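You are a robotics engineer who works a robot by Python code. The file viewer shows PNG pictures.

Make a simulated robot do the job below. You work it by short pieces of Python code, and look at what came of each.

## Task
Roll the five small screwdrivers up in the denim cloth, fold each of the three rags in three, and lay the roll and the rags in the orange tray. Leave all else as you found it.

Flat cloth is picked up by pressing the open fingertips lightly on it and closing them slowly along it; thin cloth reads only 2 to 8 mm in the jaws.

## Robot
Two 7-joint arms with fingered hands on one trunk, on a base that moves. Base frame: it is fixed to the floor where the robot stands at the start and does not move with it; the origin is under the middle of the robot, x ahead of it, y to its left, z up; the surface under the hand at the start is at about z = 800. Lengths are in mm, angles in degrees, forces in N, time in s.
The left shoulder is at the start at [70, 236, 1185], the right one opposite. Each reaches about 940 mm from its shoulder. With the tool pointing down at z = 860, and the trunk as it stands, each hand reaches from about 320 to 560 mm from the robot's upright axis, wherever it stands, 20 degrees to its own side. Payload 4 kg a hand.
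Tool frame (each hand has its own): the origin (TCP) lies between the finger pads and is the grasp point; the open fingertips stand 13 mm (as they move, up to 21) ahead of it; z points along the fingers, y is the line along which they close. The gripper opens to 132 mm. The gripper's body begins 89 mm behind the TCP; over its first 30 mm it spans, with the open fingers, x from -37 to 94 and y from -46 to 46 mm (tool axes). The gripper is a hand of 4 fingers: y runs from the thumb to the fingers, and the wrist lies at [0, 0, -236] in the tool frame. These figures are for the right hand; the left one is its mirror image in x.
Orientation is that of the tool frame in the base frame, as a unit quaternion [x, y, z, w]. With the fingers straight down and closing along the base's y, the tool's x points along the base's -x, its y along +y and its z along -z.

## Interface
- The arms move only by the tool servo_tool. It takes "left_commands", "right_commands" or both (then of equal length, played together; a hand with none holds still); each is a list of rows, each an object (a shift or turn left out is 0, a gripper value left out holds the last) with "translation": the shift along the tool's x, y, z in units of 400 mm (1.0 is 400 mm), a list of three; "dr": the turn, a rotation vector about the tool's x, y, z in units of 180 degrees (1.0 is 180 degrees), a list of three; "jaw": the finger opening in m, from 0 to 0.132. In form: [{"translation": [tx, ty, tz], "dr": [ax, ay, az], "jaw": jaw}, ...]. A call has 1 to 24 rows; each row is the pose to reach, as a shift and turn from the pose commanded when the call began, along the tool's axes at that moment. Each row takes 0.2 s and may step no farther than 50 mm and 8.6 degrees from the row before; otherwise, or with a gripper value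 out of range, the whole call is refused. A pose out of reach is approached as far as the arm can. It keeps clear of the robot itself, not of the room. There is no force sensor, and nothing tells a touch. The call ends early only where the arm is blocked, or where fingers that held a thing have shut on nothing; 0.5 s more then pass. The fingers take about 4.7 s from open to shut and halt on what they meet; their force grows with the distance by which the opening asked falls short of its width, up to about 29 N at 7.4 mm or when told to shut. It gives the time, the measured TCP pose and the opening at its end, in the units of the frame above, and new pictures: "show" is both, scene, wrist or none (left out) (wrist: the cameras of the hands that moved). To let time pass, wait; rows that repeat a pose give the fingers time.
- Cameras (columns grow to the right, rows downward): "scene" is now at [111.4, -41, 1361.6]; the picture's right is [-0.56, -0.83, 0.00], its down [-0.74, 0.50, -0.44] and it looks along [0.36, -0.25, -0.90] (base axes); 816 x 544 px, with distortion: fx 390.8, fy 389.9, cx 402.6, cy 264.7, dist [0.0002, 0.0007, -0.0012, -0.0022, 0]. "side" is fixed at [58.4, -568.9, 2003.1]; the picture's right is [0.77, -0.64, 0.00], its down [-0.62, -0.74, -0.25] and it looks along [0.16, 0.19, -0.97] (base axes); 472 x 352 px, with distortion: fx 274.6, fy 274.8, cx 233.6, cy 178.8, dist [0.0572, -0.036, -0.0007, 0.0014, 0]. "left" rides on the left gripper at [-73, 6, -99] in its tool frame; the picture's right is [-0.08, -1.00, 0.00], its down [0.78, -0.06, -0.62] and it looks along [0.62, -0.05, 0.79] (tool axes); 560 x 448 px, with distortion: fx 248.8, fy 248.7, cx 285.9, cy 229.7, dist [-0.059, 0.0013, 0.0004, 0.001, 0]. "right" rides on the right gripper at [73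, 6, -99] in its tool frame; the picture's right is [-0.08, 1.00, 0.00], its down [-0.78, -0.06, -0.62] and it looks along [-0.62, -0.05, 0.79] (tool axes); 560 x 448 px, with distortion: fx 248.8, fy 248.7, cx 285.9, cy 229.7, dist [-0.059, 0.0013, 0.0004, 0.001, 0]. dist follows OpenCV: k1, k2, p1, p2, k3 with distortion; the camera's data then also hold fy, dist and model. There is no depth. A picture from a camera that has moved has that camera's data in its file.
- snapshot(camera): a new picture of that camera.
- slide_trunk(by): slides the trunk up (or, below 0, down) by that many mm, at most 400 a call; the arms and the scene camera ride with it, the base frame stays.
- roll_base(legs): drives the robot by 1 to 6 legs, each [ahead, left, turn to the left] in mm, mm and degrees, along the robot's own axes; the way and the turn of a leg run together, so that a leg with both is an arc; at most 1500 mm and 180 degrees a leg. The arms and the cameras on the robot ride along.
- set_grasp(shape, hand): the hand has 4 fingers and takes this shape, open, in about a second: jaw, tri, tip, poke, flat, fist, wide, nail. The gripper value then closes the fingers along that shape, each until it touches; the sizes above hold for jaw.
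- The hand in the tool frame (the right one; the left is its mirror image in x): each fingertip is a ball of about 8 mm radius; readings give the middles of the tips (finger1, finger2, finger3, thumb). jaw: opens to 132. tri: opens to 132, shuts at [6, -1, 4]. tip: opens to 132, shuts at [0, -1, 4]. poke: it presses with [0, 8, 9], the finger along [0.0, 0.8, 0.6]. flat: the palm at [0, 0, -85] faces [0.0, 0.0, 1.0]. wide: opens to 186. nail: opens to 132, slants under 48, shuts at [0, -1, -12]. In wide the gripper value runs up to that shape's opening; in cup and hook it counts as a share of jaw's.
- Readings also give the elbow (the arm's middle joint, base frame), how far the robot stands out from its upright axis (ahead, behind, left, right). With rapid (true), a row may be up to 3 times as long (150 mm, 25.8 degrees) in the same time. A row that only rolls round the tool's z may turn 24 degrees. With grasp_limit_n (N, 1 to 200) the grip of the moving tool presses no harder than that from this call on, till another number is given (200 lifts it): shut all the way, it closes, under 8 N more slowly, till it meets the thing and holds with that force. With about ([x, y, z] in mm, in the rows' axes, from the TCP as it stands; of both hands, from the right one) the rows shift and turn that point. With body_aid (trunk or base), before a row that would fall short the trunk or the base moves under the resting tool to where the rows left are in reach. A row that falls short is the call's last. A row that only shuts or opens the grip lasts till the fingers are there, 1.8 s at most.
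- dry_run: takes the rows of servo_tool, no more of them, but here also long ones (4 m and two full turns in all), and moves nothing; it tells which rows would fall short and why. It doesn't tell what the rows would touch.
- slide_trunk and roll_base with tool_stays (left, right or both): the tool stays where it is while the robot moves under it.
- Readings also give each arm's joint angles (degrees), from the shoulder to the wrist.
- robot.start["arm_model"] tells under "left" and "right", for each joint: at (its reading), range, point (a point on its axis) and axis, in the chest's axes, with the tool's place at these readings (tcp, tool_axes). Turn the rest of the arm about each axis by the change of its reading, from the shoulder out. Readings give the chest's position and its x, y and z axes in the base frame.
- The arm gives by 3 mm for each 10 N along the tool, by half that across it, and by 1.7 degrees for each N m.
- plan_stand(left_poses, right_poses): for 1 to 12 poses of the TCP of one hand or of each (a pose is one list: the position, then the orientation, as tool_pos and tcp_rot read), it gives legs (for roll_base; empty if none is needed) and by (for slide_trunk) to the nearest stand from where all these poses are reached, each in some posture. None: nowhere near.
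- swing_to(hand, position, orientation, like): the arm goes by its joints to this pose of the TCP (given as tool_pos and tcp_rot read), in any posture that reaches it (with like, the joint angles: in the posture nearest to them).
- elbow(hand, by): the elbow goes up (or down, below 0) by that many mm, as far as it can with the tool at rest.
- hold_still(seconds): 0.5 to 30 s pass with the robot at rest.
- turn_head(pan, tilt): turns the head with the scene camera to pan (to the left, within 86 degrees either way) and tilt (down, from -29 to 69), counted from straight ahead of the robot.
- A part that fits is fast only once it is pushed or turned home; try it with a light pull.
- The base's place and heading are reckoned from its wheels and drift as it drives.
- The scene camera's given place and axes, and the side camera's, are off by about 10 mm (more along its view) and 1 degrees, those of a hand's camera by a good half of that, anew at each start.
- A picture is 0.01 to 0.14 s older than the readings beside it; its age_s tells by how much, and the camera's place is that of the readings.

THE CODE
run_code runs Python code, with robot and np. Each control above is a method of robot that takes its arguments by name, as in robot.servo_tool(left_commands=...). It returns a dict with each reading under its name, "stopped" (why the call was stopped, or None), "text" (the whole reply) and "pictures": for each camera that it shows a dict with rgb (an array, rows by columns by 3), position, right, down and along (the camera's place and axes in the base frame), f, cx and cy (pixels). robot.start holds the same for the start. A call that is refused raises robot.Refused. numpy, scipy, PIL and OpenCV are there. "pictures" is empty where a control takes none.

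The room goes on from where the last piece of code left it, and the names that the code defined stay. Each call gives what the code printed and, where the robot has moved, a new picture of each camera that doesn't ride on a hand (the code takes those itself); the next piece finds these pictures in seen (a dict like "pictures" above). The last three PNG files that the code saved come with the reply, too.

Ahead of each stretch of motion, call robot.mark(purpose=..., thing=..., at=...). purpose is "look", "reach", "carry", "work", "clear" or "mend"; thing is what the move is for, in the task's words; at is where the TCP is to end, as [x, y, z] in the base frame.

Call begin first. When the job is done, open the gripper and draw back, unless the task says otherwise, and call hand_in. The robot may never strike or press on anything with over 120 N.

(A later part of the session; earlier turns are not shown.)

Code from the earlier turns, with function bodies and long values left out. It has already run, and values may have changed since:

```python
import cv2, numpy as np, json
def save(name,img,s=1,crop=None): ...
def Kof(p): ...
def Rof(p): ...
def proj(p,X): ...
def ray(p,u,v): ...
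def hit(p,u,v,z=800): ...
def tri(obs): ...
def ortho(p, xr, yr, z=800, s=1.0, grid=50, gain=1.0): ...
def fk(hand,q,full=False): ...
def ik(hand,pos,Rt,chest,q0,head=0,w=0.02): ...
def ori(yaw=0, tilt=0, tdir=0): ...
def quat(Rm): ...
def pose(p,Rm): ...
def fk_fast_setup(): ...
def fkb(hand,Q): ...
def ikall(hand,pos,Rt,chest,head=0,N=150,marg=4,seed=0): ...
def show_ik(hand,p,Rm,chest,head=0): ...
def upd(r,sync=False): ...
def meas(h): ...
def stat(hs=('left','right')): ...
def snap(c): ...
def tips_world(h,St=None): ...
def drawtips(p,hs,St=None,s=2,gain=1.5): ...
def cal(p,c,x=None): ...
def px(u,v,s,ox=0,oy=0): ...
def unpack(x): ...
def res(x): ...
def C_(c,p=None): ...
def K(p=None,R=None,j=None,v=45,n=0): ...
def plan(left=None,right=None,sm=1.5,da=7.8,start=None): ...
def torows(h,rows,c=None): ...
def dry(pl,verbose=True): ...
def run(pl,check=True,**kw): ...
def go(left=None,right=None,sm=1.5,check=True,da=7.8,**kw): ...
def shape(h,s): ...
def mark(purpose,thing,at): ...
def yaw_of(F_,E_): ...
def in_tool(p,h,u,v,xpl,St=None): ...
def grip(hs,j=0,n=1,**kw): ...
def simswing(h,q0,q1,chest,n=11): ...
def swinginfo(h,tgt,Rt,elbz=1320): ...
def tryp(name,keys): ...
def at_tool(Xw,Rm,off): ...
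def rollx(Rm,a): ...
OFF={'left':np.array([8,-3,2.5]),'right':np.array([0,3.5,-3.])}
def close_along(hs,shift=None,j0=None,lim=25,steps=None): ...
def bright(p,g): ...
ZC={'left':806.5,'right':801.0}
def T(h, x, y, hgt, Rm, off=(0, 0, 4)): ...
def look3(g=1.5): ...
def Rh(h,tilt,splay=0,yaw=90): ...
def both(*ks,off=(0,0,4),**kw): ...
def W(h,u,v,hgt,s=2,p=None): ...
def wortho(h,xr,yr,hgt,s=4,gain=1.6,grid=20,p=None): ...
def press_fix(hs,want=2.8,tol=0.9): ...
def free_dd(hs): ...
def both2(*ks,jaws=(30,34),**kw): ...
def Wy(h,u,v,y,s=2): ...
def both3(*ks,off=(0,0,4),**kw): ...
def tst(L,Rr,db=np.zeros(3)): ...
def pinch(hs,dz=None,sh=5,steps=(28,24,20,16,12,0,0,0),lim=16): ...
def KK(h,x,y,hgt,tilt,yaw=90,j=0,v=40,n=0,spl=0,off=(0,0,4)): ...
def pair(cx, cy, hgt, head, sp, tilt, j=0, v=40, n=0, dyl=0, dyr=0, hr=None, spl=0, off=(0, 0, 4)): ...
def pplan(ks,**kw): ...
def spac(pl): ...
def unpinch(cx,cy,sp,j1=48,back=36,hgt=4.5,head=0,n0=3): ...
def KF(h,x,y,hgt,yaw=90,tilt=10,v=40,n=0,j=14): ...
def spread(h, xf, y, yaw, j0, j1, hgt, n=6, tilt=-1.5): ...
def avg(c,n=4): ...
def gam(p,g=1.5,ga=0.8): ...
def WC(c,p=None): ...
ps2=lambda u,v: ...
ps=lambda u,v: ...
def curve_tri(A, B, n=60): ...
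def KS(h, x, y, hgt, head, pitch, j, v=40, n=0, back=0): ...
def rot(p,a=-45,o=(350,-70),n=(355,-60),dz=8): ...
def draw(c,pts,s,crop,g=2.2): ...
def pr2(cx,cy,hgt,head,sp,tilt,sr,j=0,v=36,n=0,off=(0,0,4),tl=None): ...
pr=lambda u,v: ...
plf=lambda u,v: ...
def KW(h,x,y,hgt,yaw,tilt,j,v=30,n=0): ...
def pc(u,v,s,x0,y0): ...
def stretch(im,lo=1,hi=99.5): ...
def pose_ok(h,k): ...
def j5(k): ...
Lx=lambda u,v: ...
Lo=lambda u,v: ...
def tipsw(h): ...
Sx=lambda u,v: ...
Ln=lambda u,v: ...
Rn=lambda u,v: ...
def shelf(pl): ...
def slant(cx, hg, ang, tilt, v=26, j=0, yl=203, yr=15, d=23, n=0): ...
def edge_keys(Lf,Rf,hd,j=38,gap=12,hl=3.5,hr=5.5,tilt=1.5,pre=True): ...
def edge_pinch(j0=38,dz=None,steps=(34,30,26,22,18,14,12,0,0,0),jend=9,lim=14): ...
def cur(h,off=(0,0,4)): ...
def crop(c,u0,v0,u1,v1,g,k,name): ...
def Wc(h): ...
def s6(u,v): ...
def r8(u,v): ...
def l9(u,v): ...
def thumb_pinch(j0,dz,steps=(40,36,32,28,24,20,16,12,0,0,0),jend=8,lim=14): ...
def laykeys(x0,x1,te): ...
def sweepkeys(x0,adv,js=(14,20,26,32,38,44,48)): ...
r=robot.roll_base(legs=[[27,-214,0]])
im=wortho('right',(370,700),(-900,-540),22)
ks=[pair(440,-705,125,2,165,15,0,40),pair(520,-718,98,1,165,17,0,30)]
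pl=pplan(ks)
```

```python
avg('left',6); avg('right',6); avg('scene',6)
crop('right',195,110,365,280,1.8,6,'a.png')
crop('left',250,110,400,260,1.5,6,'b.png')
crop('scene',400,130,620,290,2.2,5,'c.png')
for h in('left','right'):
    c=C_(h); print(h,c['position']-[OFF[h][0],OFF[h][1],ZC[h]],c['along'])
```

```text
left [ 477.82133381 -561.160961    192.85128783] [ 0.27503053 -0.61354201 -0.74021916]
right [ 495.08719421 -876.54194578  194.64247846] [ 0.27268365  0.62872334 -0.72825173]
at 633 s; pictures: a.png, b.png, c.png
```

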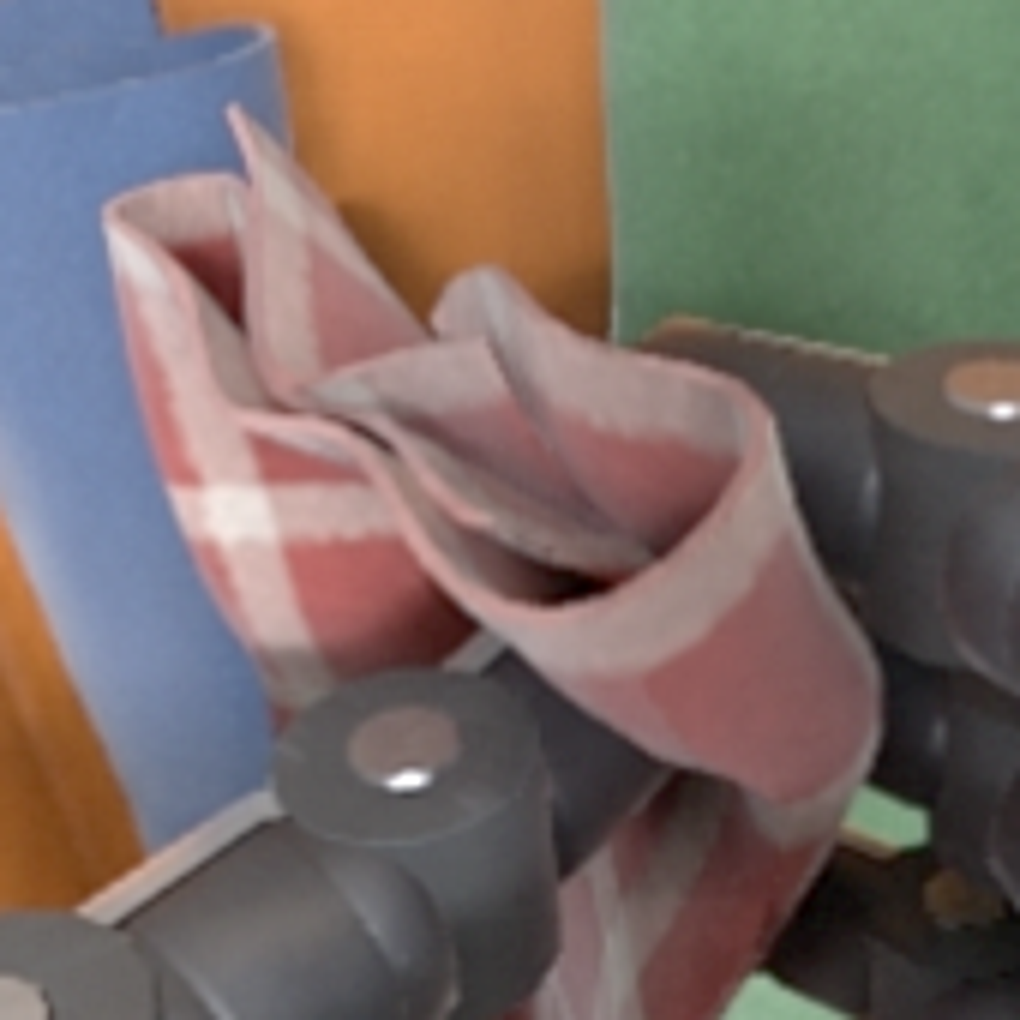

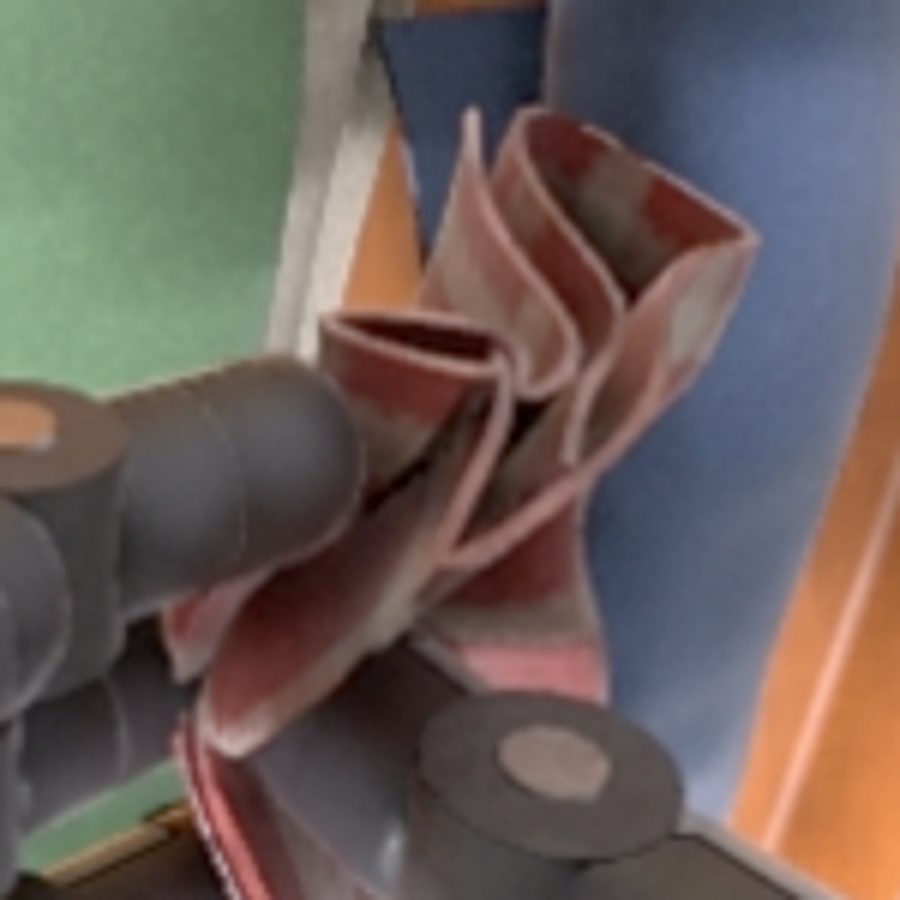

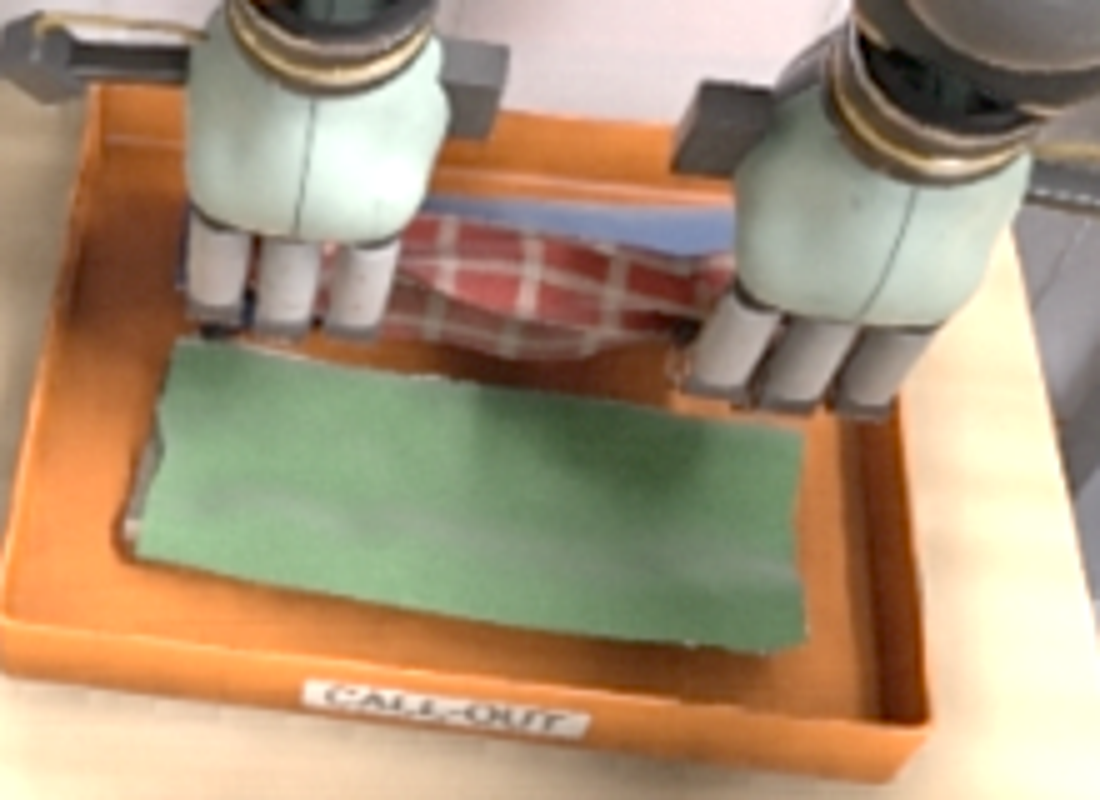

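```python
def rayat(h,u,v,hs):
    c=Wc(h)
    return [np.round(hit(c,u,v,z),0) for z in hs]
for nm,(u,v) in dict(spike=(470,110),farlow=(530,110),fartop=(755,238),nose=(325,320),ridge=(225,745),innerend=(570,460)).items():
    print('L',nm,rayat('left',250+u/6,110+v/6,(40,60,80,100,120)))
for nm,(u,v) in dict(spike=(232,105),farlow=(230,178),fartop=(108,210),nose=(480,268),ridge=(765,410),ridge2=(560,610)).items():
    print('R',nm,rayat('right',195+u/6,110+v/6,(40,60,80,100,120)))
```

```text
L spike [array([ 976., -842.,   40.]), array([ 965., -836.,   60.]), array([ 955., -830.,   80.]), array([ 945., -824.,  100.]), array([ 934., -819.,  120.])]
L farlow [array([1022., -842.,   40.]), array([1011., -836.,   60.]), array([ 999., -830.,   80.]), array([ 988., -824.,  100.]), array([ 977., -819.,  120.])]
L fartop [array([1242., -939.,   40.]), array([1226., -932.,   60.]), array([1210., -924.,   80.]), array([1194., -916.,  100.]), array([1178., -908.,  120.])]
L nose [array([ 888., -992.,   40.]), array([ 879., -983.,   60.]), array([ 871., -974.,   80.]), array([ 862., -965.,  100.]), array([ 854., -956.,  120.])]
L ridge [array([  845., -1386.,    40.]), array([  837., -1369.,    60.]), array([  829., -1352.,    80.]), array([  822., -1334.,   100.]), array([  814., -1317.,   120.])]
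L innerend [array([ 1123., -1126.,    40.]), array([ 1110., -1114.,    60.]), array([ 1096., -1103.,    80.]), array([ 1083., -1091.,   100.]), array([ 1069., -1079.,   120.])]
R spike [array([1049., -573.,   40.]), array([1038., -580.,   60.]), array([1026., -586.,   80.]), array([1015., -592.,  100.]), array([1003., -599.,  120.])]
R farlow [array([1062., -521.,   40.]), array([1050., -528.,   60.]), array([1039., -536.,   80.]), array([1027., -543.,  100.]), array([1015., -550.,  120.])]
R fartop [array([1173., -493.,   40.]), array([1159., -501.,   60.]), array([1145., -509.,   80.]), array([1131., -517.,  100.]), array([1117., -525.,  120.])]
R nose [array([ 874., -462.,   40.]), array([ 866., -470.,   60.]), array([ 858., -479.,   80.]), array([ 850., -488.,  100.]), array([ 842., -496.,  120.])]
R ridge [array([ 666., -367.,   40.]), array([ 663., -378.,   60.]), array([ 659., -389.,   80.]), array([ 656., -399.,  100.]), array([ 652., -410.,  120.])]
R ridge2 [array([ 833., -168.,   40.]), array([ 826., -183.,   60.]), array([ 819., -198.,   80.]), array([ 812., -213.,  100.]), array([ 805., -227.,  120.])]
at 633 s; pictures: none, as the robot has not moved
```

```python
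def rayat(h,u,v,hs):
    c=Wc(h)
    return [list(np.round(hit(c,u,v,z+804)-[0,0,804],0)) for z in hs]
for nm,(u,v) in dict(spike=(470,110),farlow=(530,110),fartop=(755,238),nose=(325,320),ridge=(225,745),innerend=(570,460)).items():
    print('L',nm,np.array(rayat('left',250+u/6,110+v/6,(40,60,80,100,120))).astype(int).tolist())
for nm,(u,v) in dict(spike=(232,105),farlow=(230,178),fartop=(108,210),nose=(480,268),ridge=(765,410),ridge2=(560,610)).items():
    print('R',nm,np.array(rayat('right',195+u/6,110+v/6,(40,60,80,100,120))).astype(int).tolist())
```

```text
L spike [[557, -606, 40], [547, -600, 60], [537, -594, 80], [526, -588, 100], [516, -583, 120]]
L farlow [[565, -606, 40], [553, -600, 60], [542, -594, 80], [531, -588, 100], [519, -583, 120]]
L fartop [[600, -622, 40], [584, -614, 60], [568, -606, 80], [552, -598, 100], [536, -590, 120]]
L nose [[543, -630, 40], [535, -621, 60], [526, -612, 80], [518, -603, 100], [509, -594, 120]]
L ridge [[536, -693, 40], [529, -676, 60], [521, -658, 80], [513, -641, 100], [506, -624, 120]]
L innerend [[581, -651, 40], [567, -640, 60], [554, -628, 80], [540, -616, 100], [527, -604, 120]]
R spike [[585, -828, 40], [573, -834, 60], [561, -840, 80], [550, -847, 100], [538, -853, 120]]
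R farlow [[587, -819, 40], [575, -827, 60], [563, -834, 80], [551, -841, 100], [539, -849, 120]]
R fartop [[604, -815, 40], [590, -823, 60], [576, -831, 80], [562, -839, 100], [548, -847, 120]]
R nose [[556, -810, 40], [548, -818, 60], [540, -827, 80], [532, -836, 100], [525, -844, 120]]
R ridge [[523, -794, 40], [519, -805, 60], [516, -816, 80], [512, -826, 100], [508, -837, 120]]
R ridge2 [[550, -762, 40], [543, -777, 60], [535, -792, 80], [528, -807, 100], [521, -821, 120]]
at 633 s; pictures: none, as the robot has not moved
```

```python
ks=[pair(520,-718,68,1,165,17,0,15),pair(508,-718,52,1,165,14,0,12),pair(497,-718,44,1,165,10,0,10,hr=45)]
pl=pplan(ks); print(len(pl['left']),shelf(pl),dry(pl))
mark('carry','red rag',(498,-800,850))
try: run(pl)
except RuntimeError as e: print(e)
stat(); print(cur('left'),cur('right'))
look3(1.6); crop('scene',400,130,620,290,2.2,5,'c.png')
```

```text
7 {'left': 85, 'right': 91} True
left pos [ 502.1 -639.9  855.4] d [-0.4 -1.1  0.7] dang 0.1 open 1.5 q [  99.    1. -122.   76.  -58.    7.  -14.] elb [ 300. -428. 1290.]
right pos [ 497.9 -795.2  850.6] d [0.2 1.8 0.7] dang 0.1 open 3.8 q [  98.   28. -119.   93.  -61.   -4.  -23.] elb [  306. -1016.  1279.]
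t 635.2 stopped None base [-103.7, -665.6, 3.2] chest [-97.4, -664.8, 1249.1]
[ 495.56017647 -635.51256515   44.        ] [ 498.43982353 -800.48743485   45.        ]
at 636 s; pictures: scene, side, a.png, b.png, c.png
```

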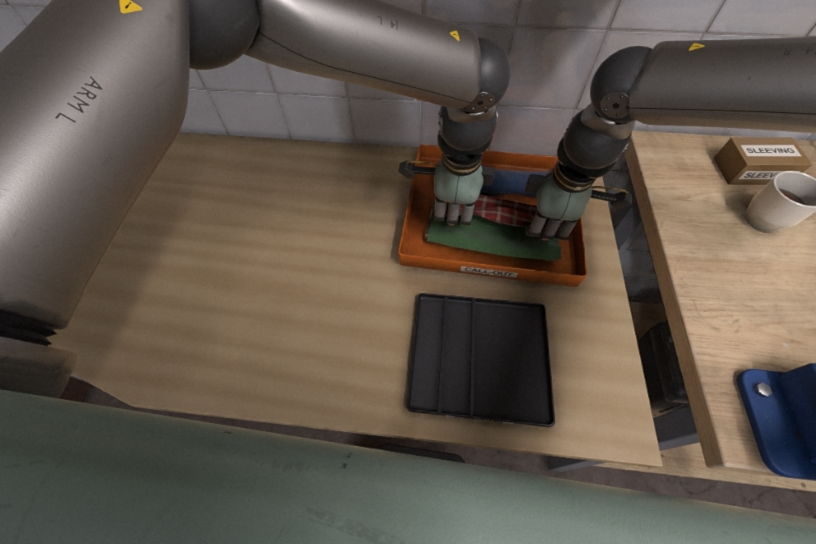

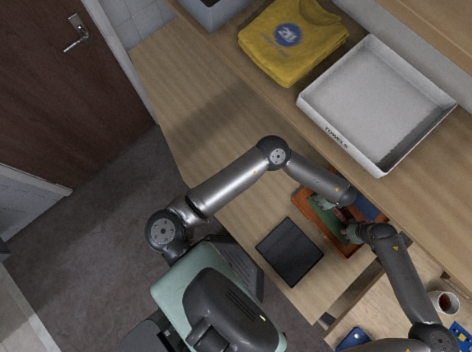

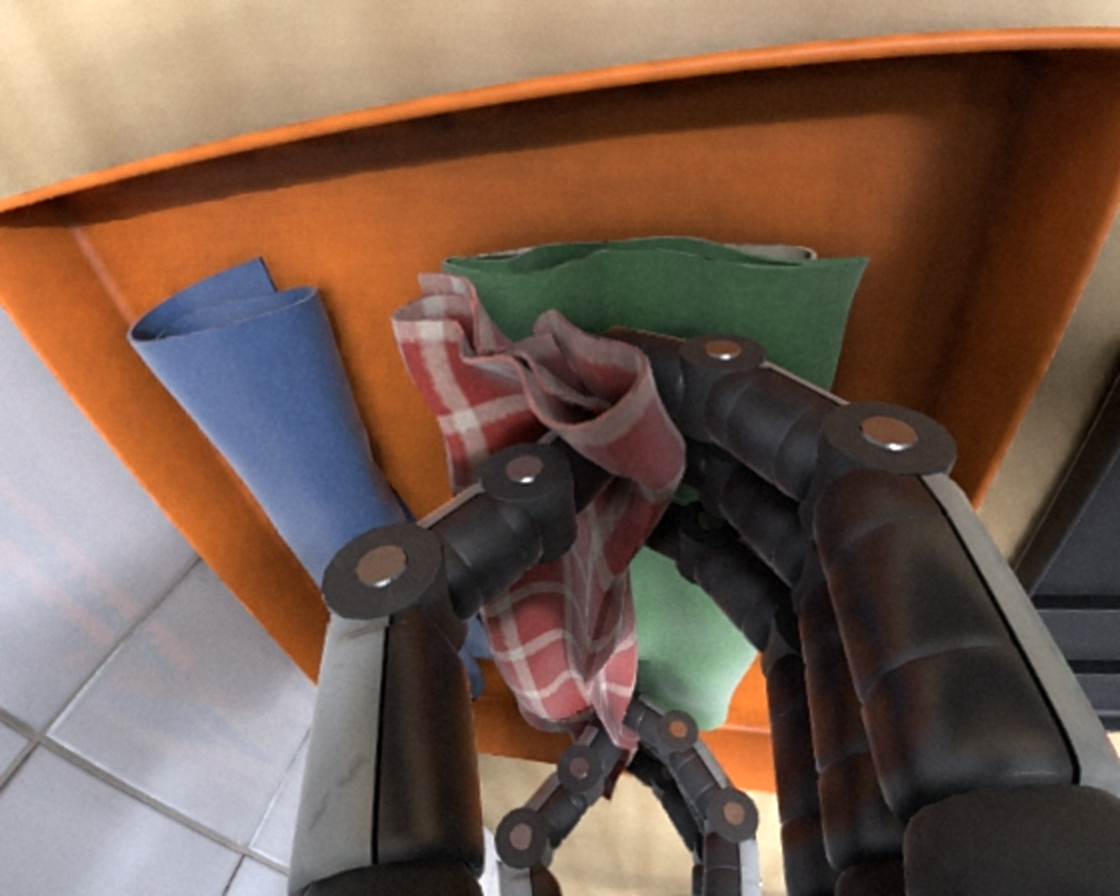

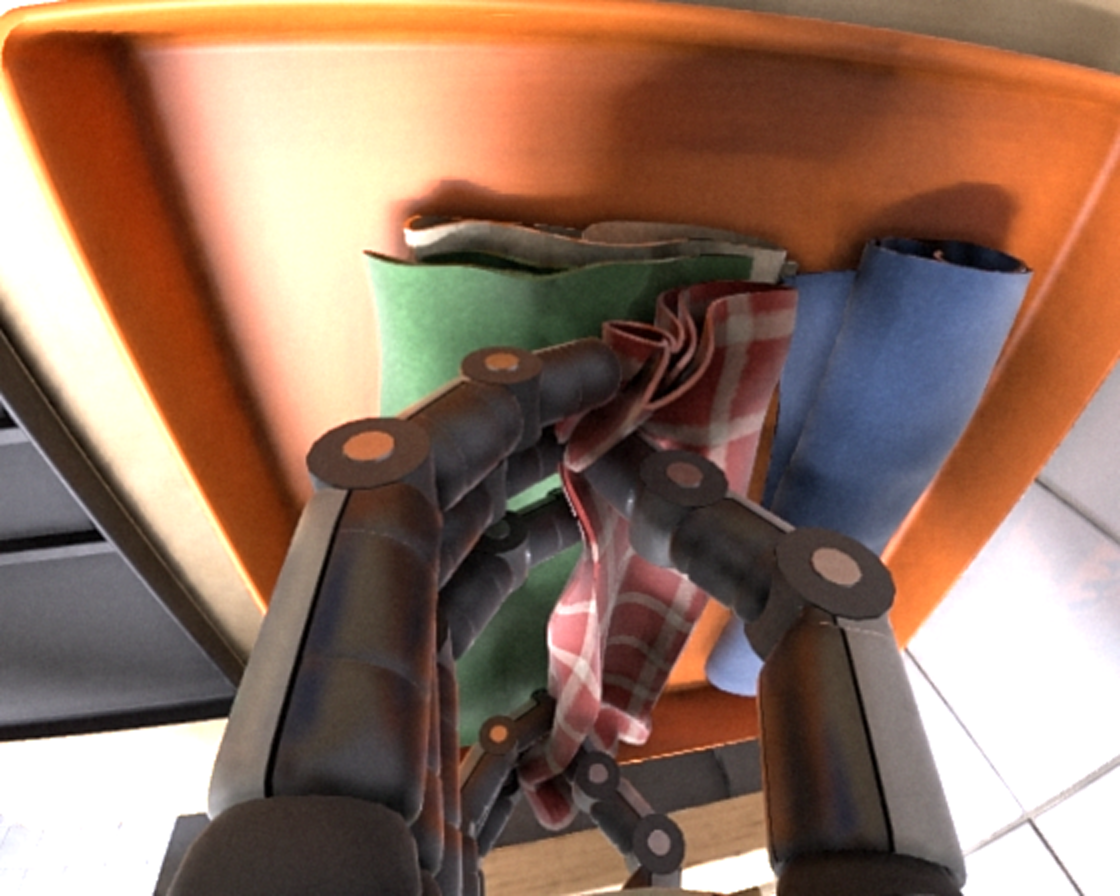

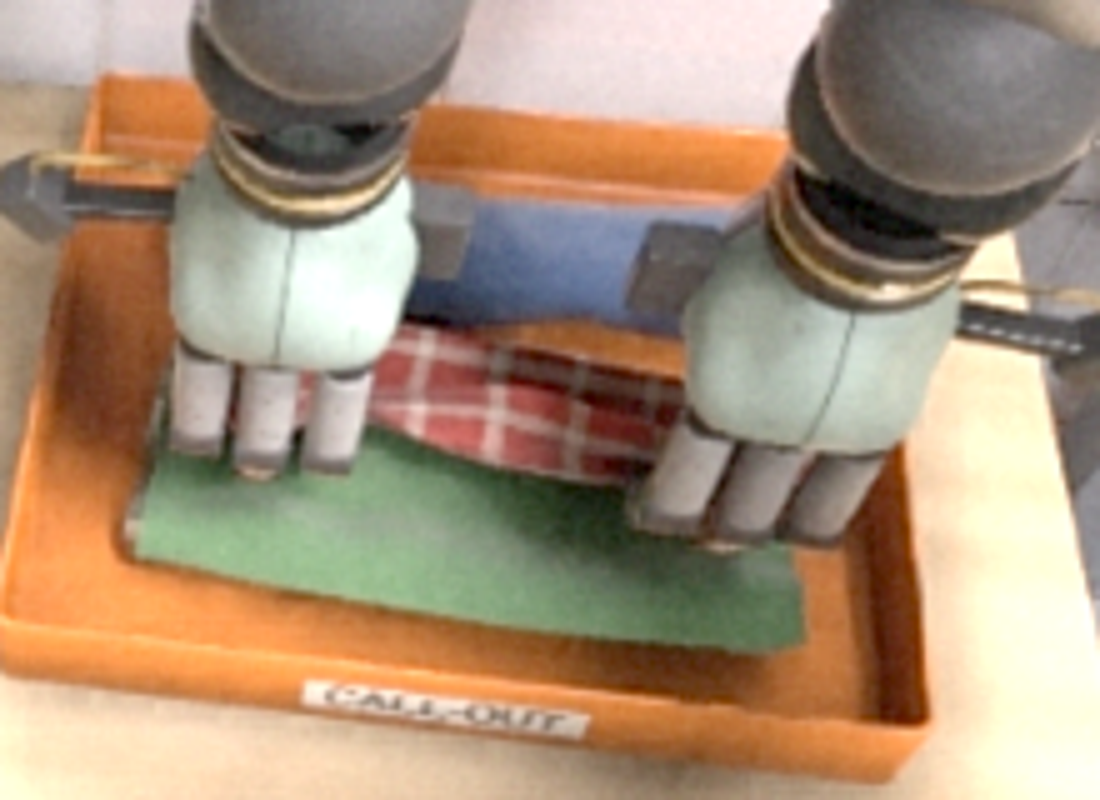

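```python
avg('left',5); avg('right',5)
crop('right',180,110,365,290,1.8,5,'a.png')
crop('left',250,110,420,280,1.5,6,'b.png')
im=np.hstack([wortho('left',(420,620),(-720,-570),30,s=4),wortho('right',(420,620),(-870,-720),30,s=4)])
save('c.png',im)
print(tipsw('left')); print(tipsw('right'))
```

```text
[[ 490.08282198 -614.27092843  849.1148447 ]
 [ 481.73365324 -636.42978736  842.90788471]
 [ 489.18108968 -659.99562987  847.49664897]
 [ 500.57267872 -636.98088094  851.90607424]]
[[ 494.6492403  -822.15342419  849.91632586]
 [ 486.82702461 -798.87250691  845.55951137]
 [ 491.59503992 -775.39535304  848.69786697]
 [ 504.3789448  -797.69869215  853.62562918]]
at 636 s; pictures: a.png, b.png, c.png
```

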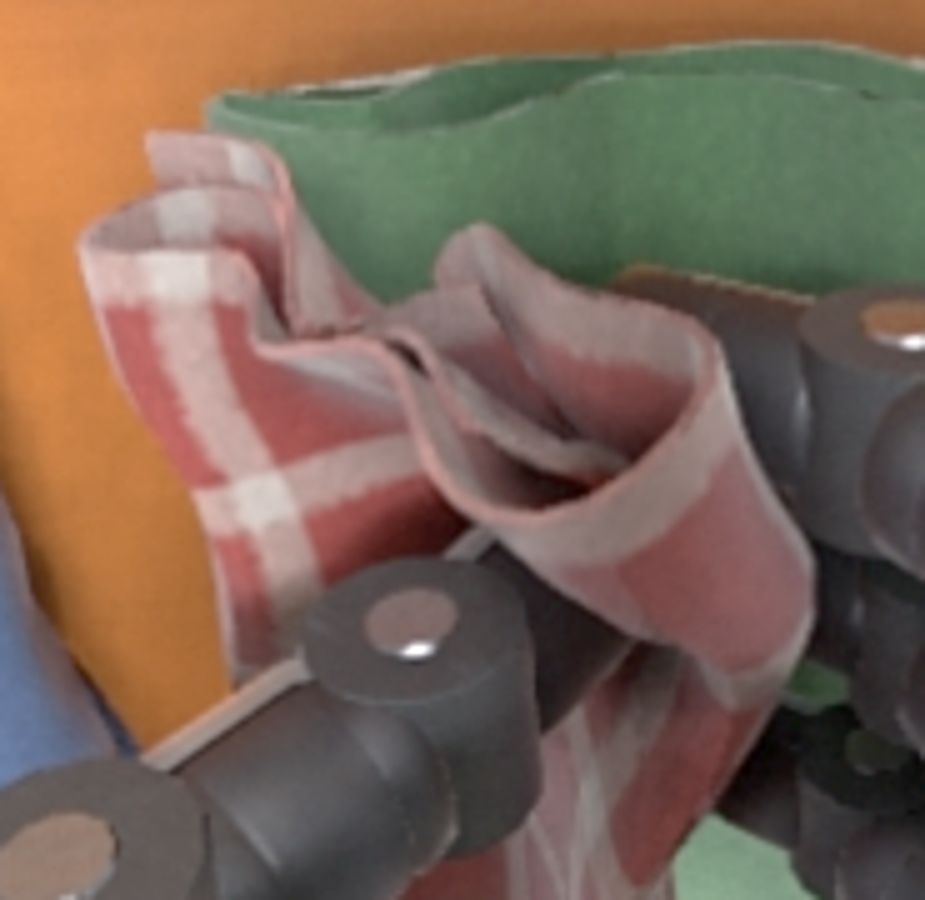

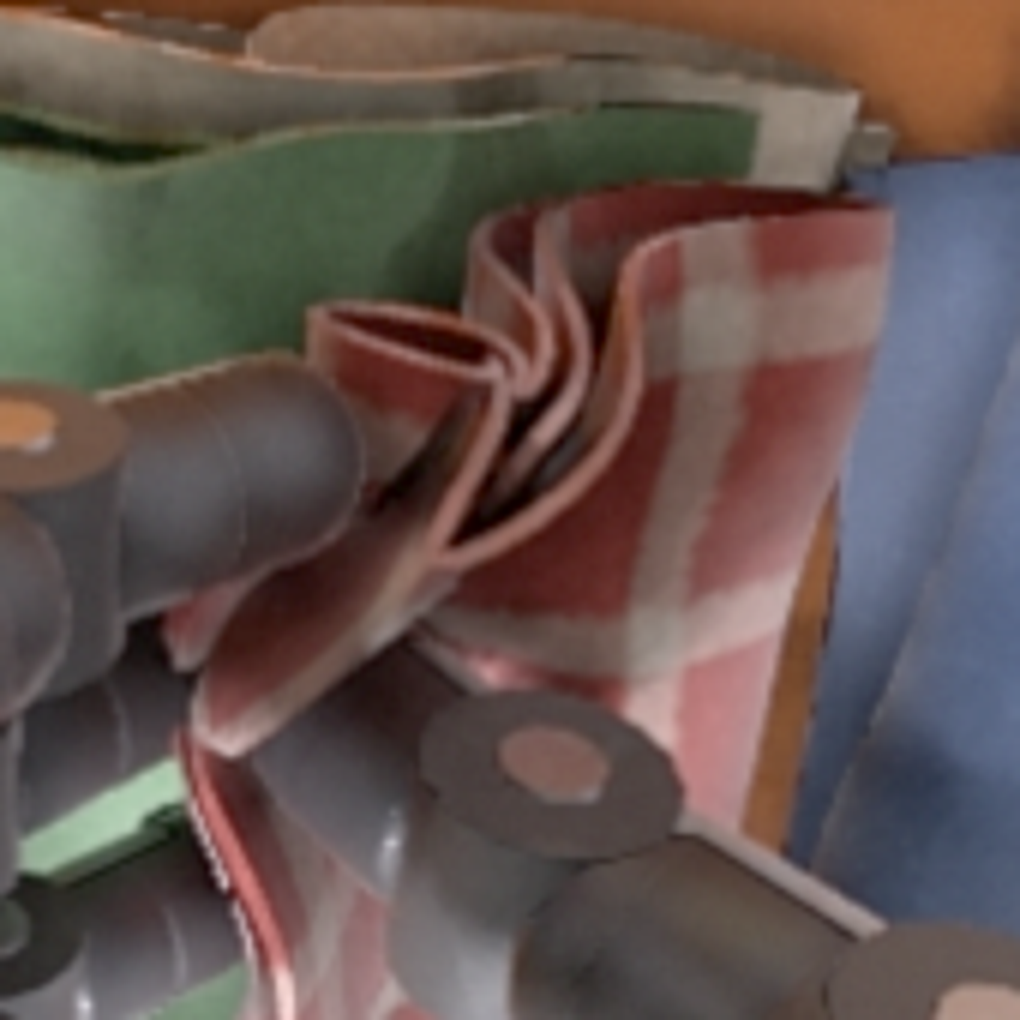

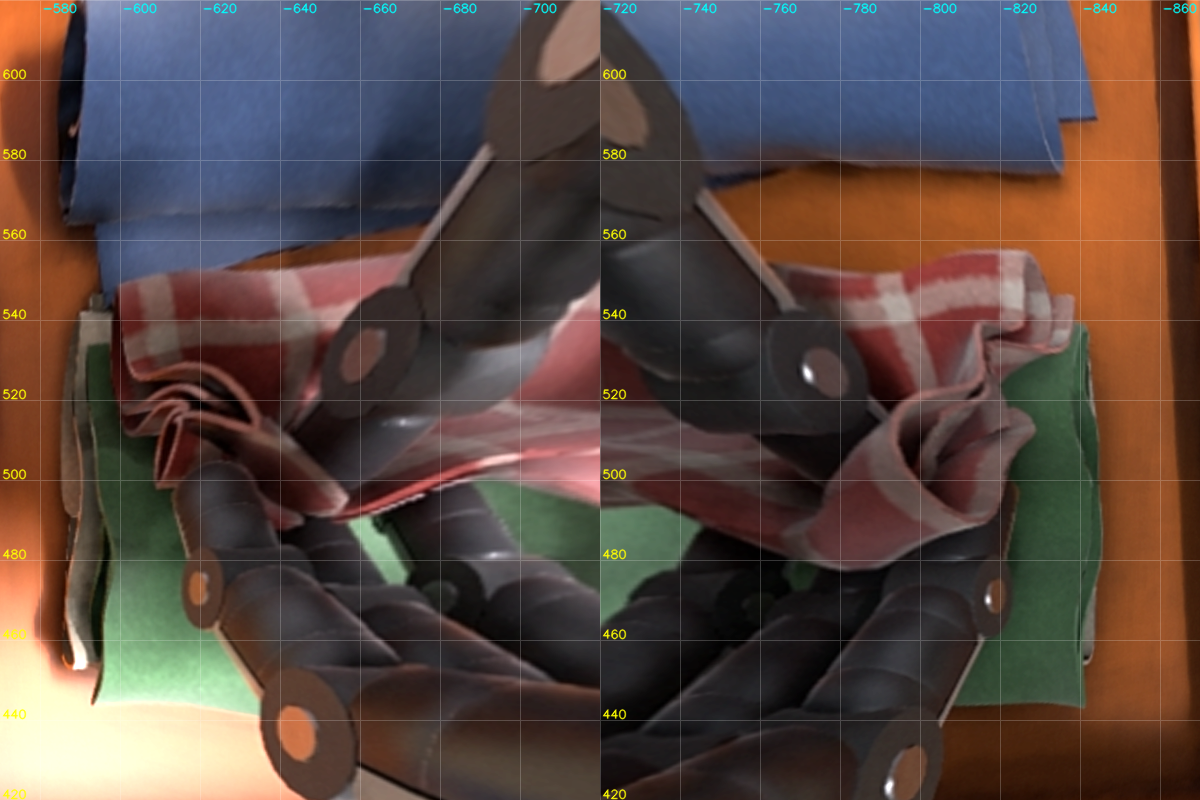

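```python
def thp(x,y,hg,tilt,j,v=20,n=1,sp=165,hd=1,dh=1.5):
    return pair(x,y,hg,hd,sp,tilt,j,v,n,hr=hg+dh,off=(0,-(j/2+8),4))
ks=[thp(502,-718,41,4,0,8,1)]
for i,j in enumerate((8,14,20,26,32,38,44,50)):
    ks.append(thp(501-0.25*i,-718,max(36.5,39-1.25*i),2,j,20,1))
ks.append(thp(499,-718,36.5,2,50,20,1))
pl=pplan(ks,sm=0.5); print(len(pl['left']),shelf(pl),dry(pl))
mark('work','red rag',(467,-800,842))
try: run(pl)
except RuntimeError as e: print(e)
stat(); print(tipsw('left')); print(tipsw('right'))
look3(1.6); crop('scene',400,130,620,290,2.2,5,'c.png')
```

```text
11 {'left': 124, 'right': 129} True
left pos [ 471.8 -639.   846.4] d [-0.3  0.4  0.3] dang 0.1 open 47.9 q [  98.    0. -122.   74.  -61.   14.  -16.] elb [ 301. -429. 1282.]
right pos [ 467.2 -796.7  842.7] d [-0.1  0.9  0.9] dang 0.3 open 49.4 q [  97.   27. -118.   91.  -64.    3.  -24.] elb [  308. -1011.  1274.]
t 638.7 stopped None base [-103.7, -665.6, 3.2] chest [-97.4, -664.7, 1249.1]
[[ 431.58055031 -613.85629583  835.93109622]
 [ 430.69135042 -637.17063414  838.32712475]
 [ 432.7698301  -659.13878148  838.22502442]
 [ 498.01735246 -634.92544909  840.80676044]]
[[ 435.41993493 -824.26869485  839.47542032]
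 [ 435.03034338 -800.972651    839.26912109]
 [ 433.83718533 -777.88943037  839.233078  ]
 [ 501.34981568 -800.53712194  842.70392955]]
at 639 s; pictures: scene, side, a.png, b.png, c.png
```

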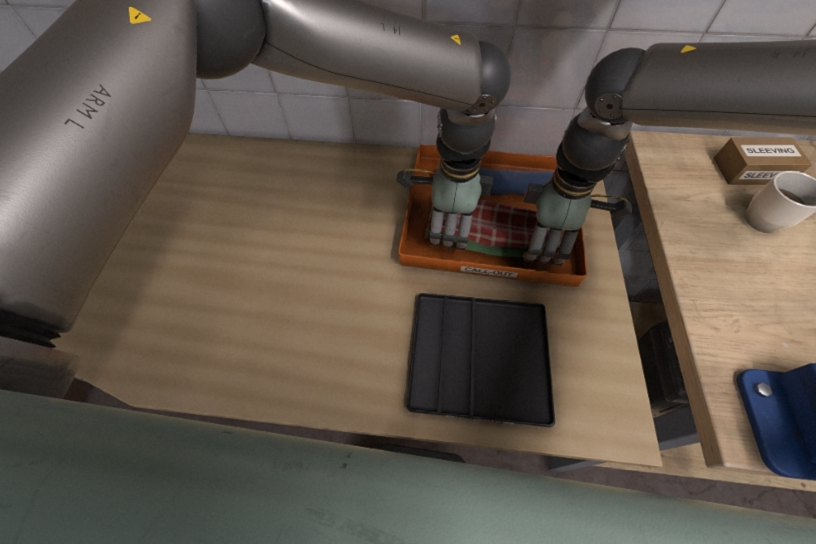

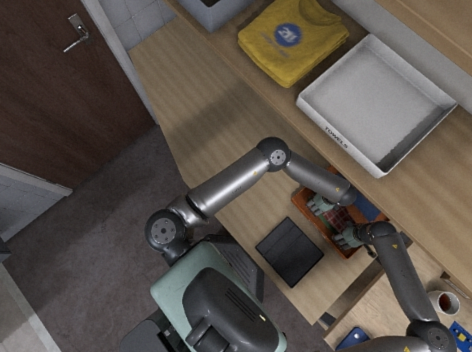

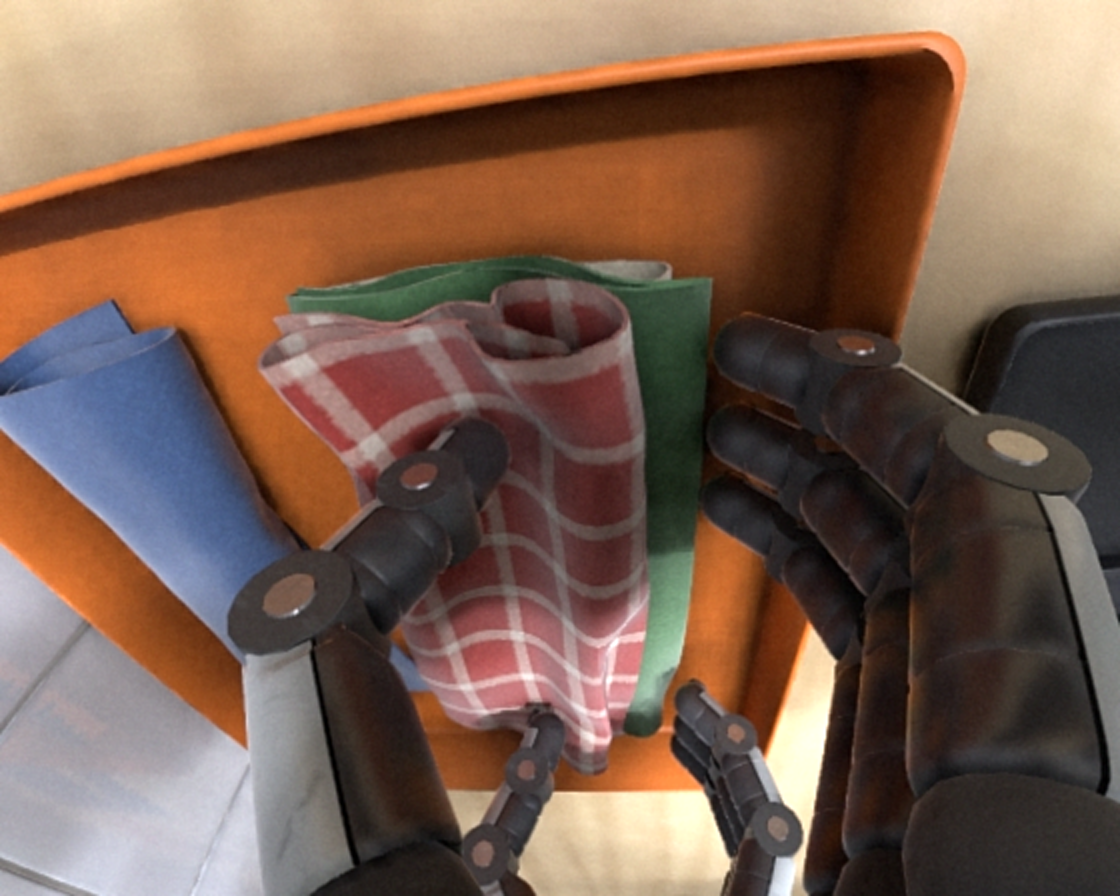

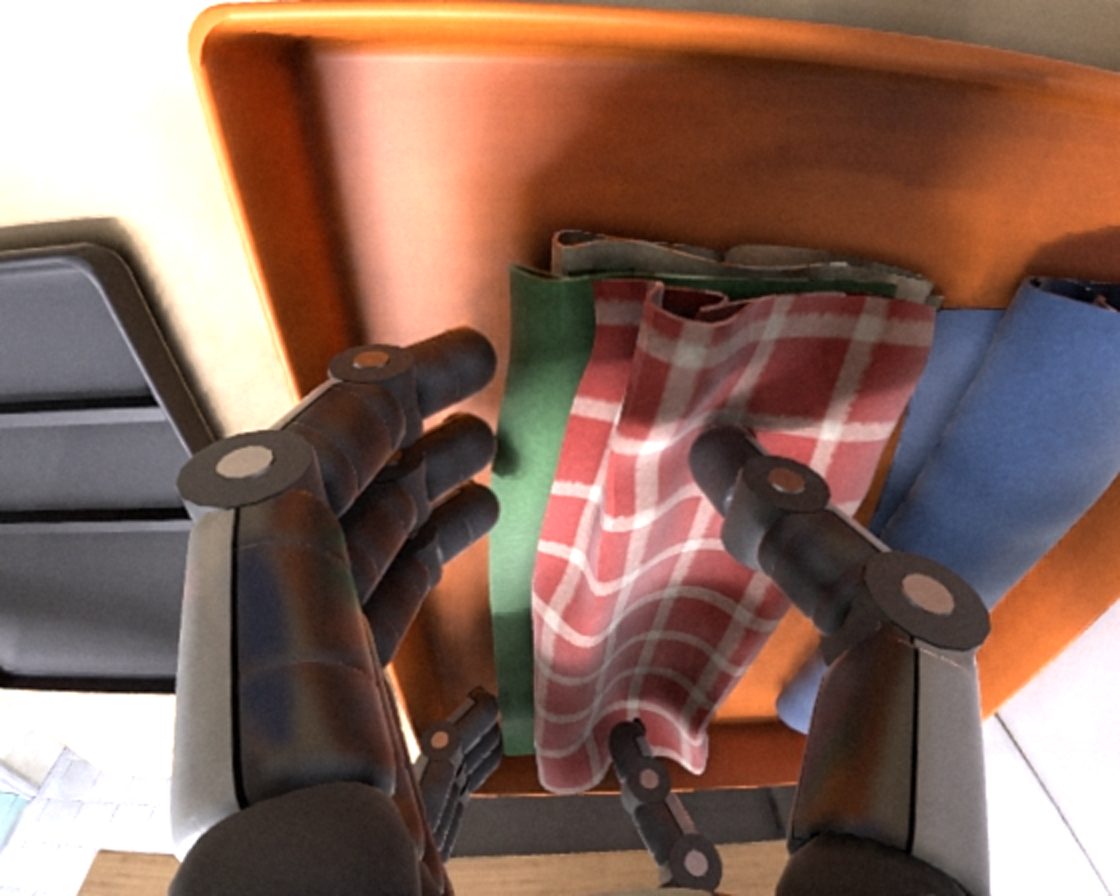

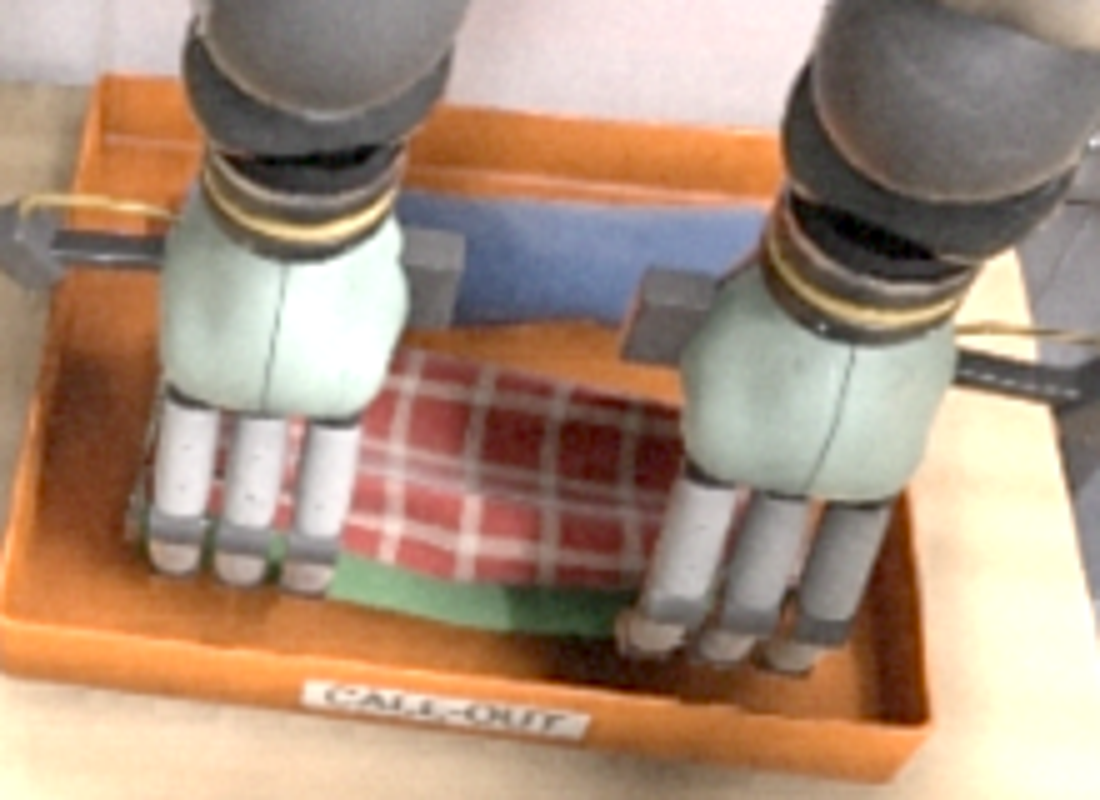

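```python
avg('left',5); avg('right',5)
crop('right',120,120,370,290,1.8,5,'a.png')
crop('left',245,105,485,290,1.5,5,'b.png')
im=np.hstack([wortho('left',(400,620),(-730,-570),30,s=4),wortho('right',(400,620),(-870,-710),30,s=4)])
save('c.png',im)
```

```text
at 639 s; pictures: a.png, b.png, c.png
```

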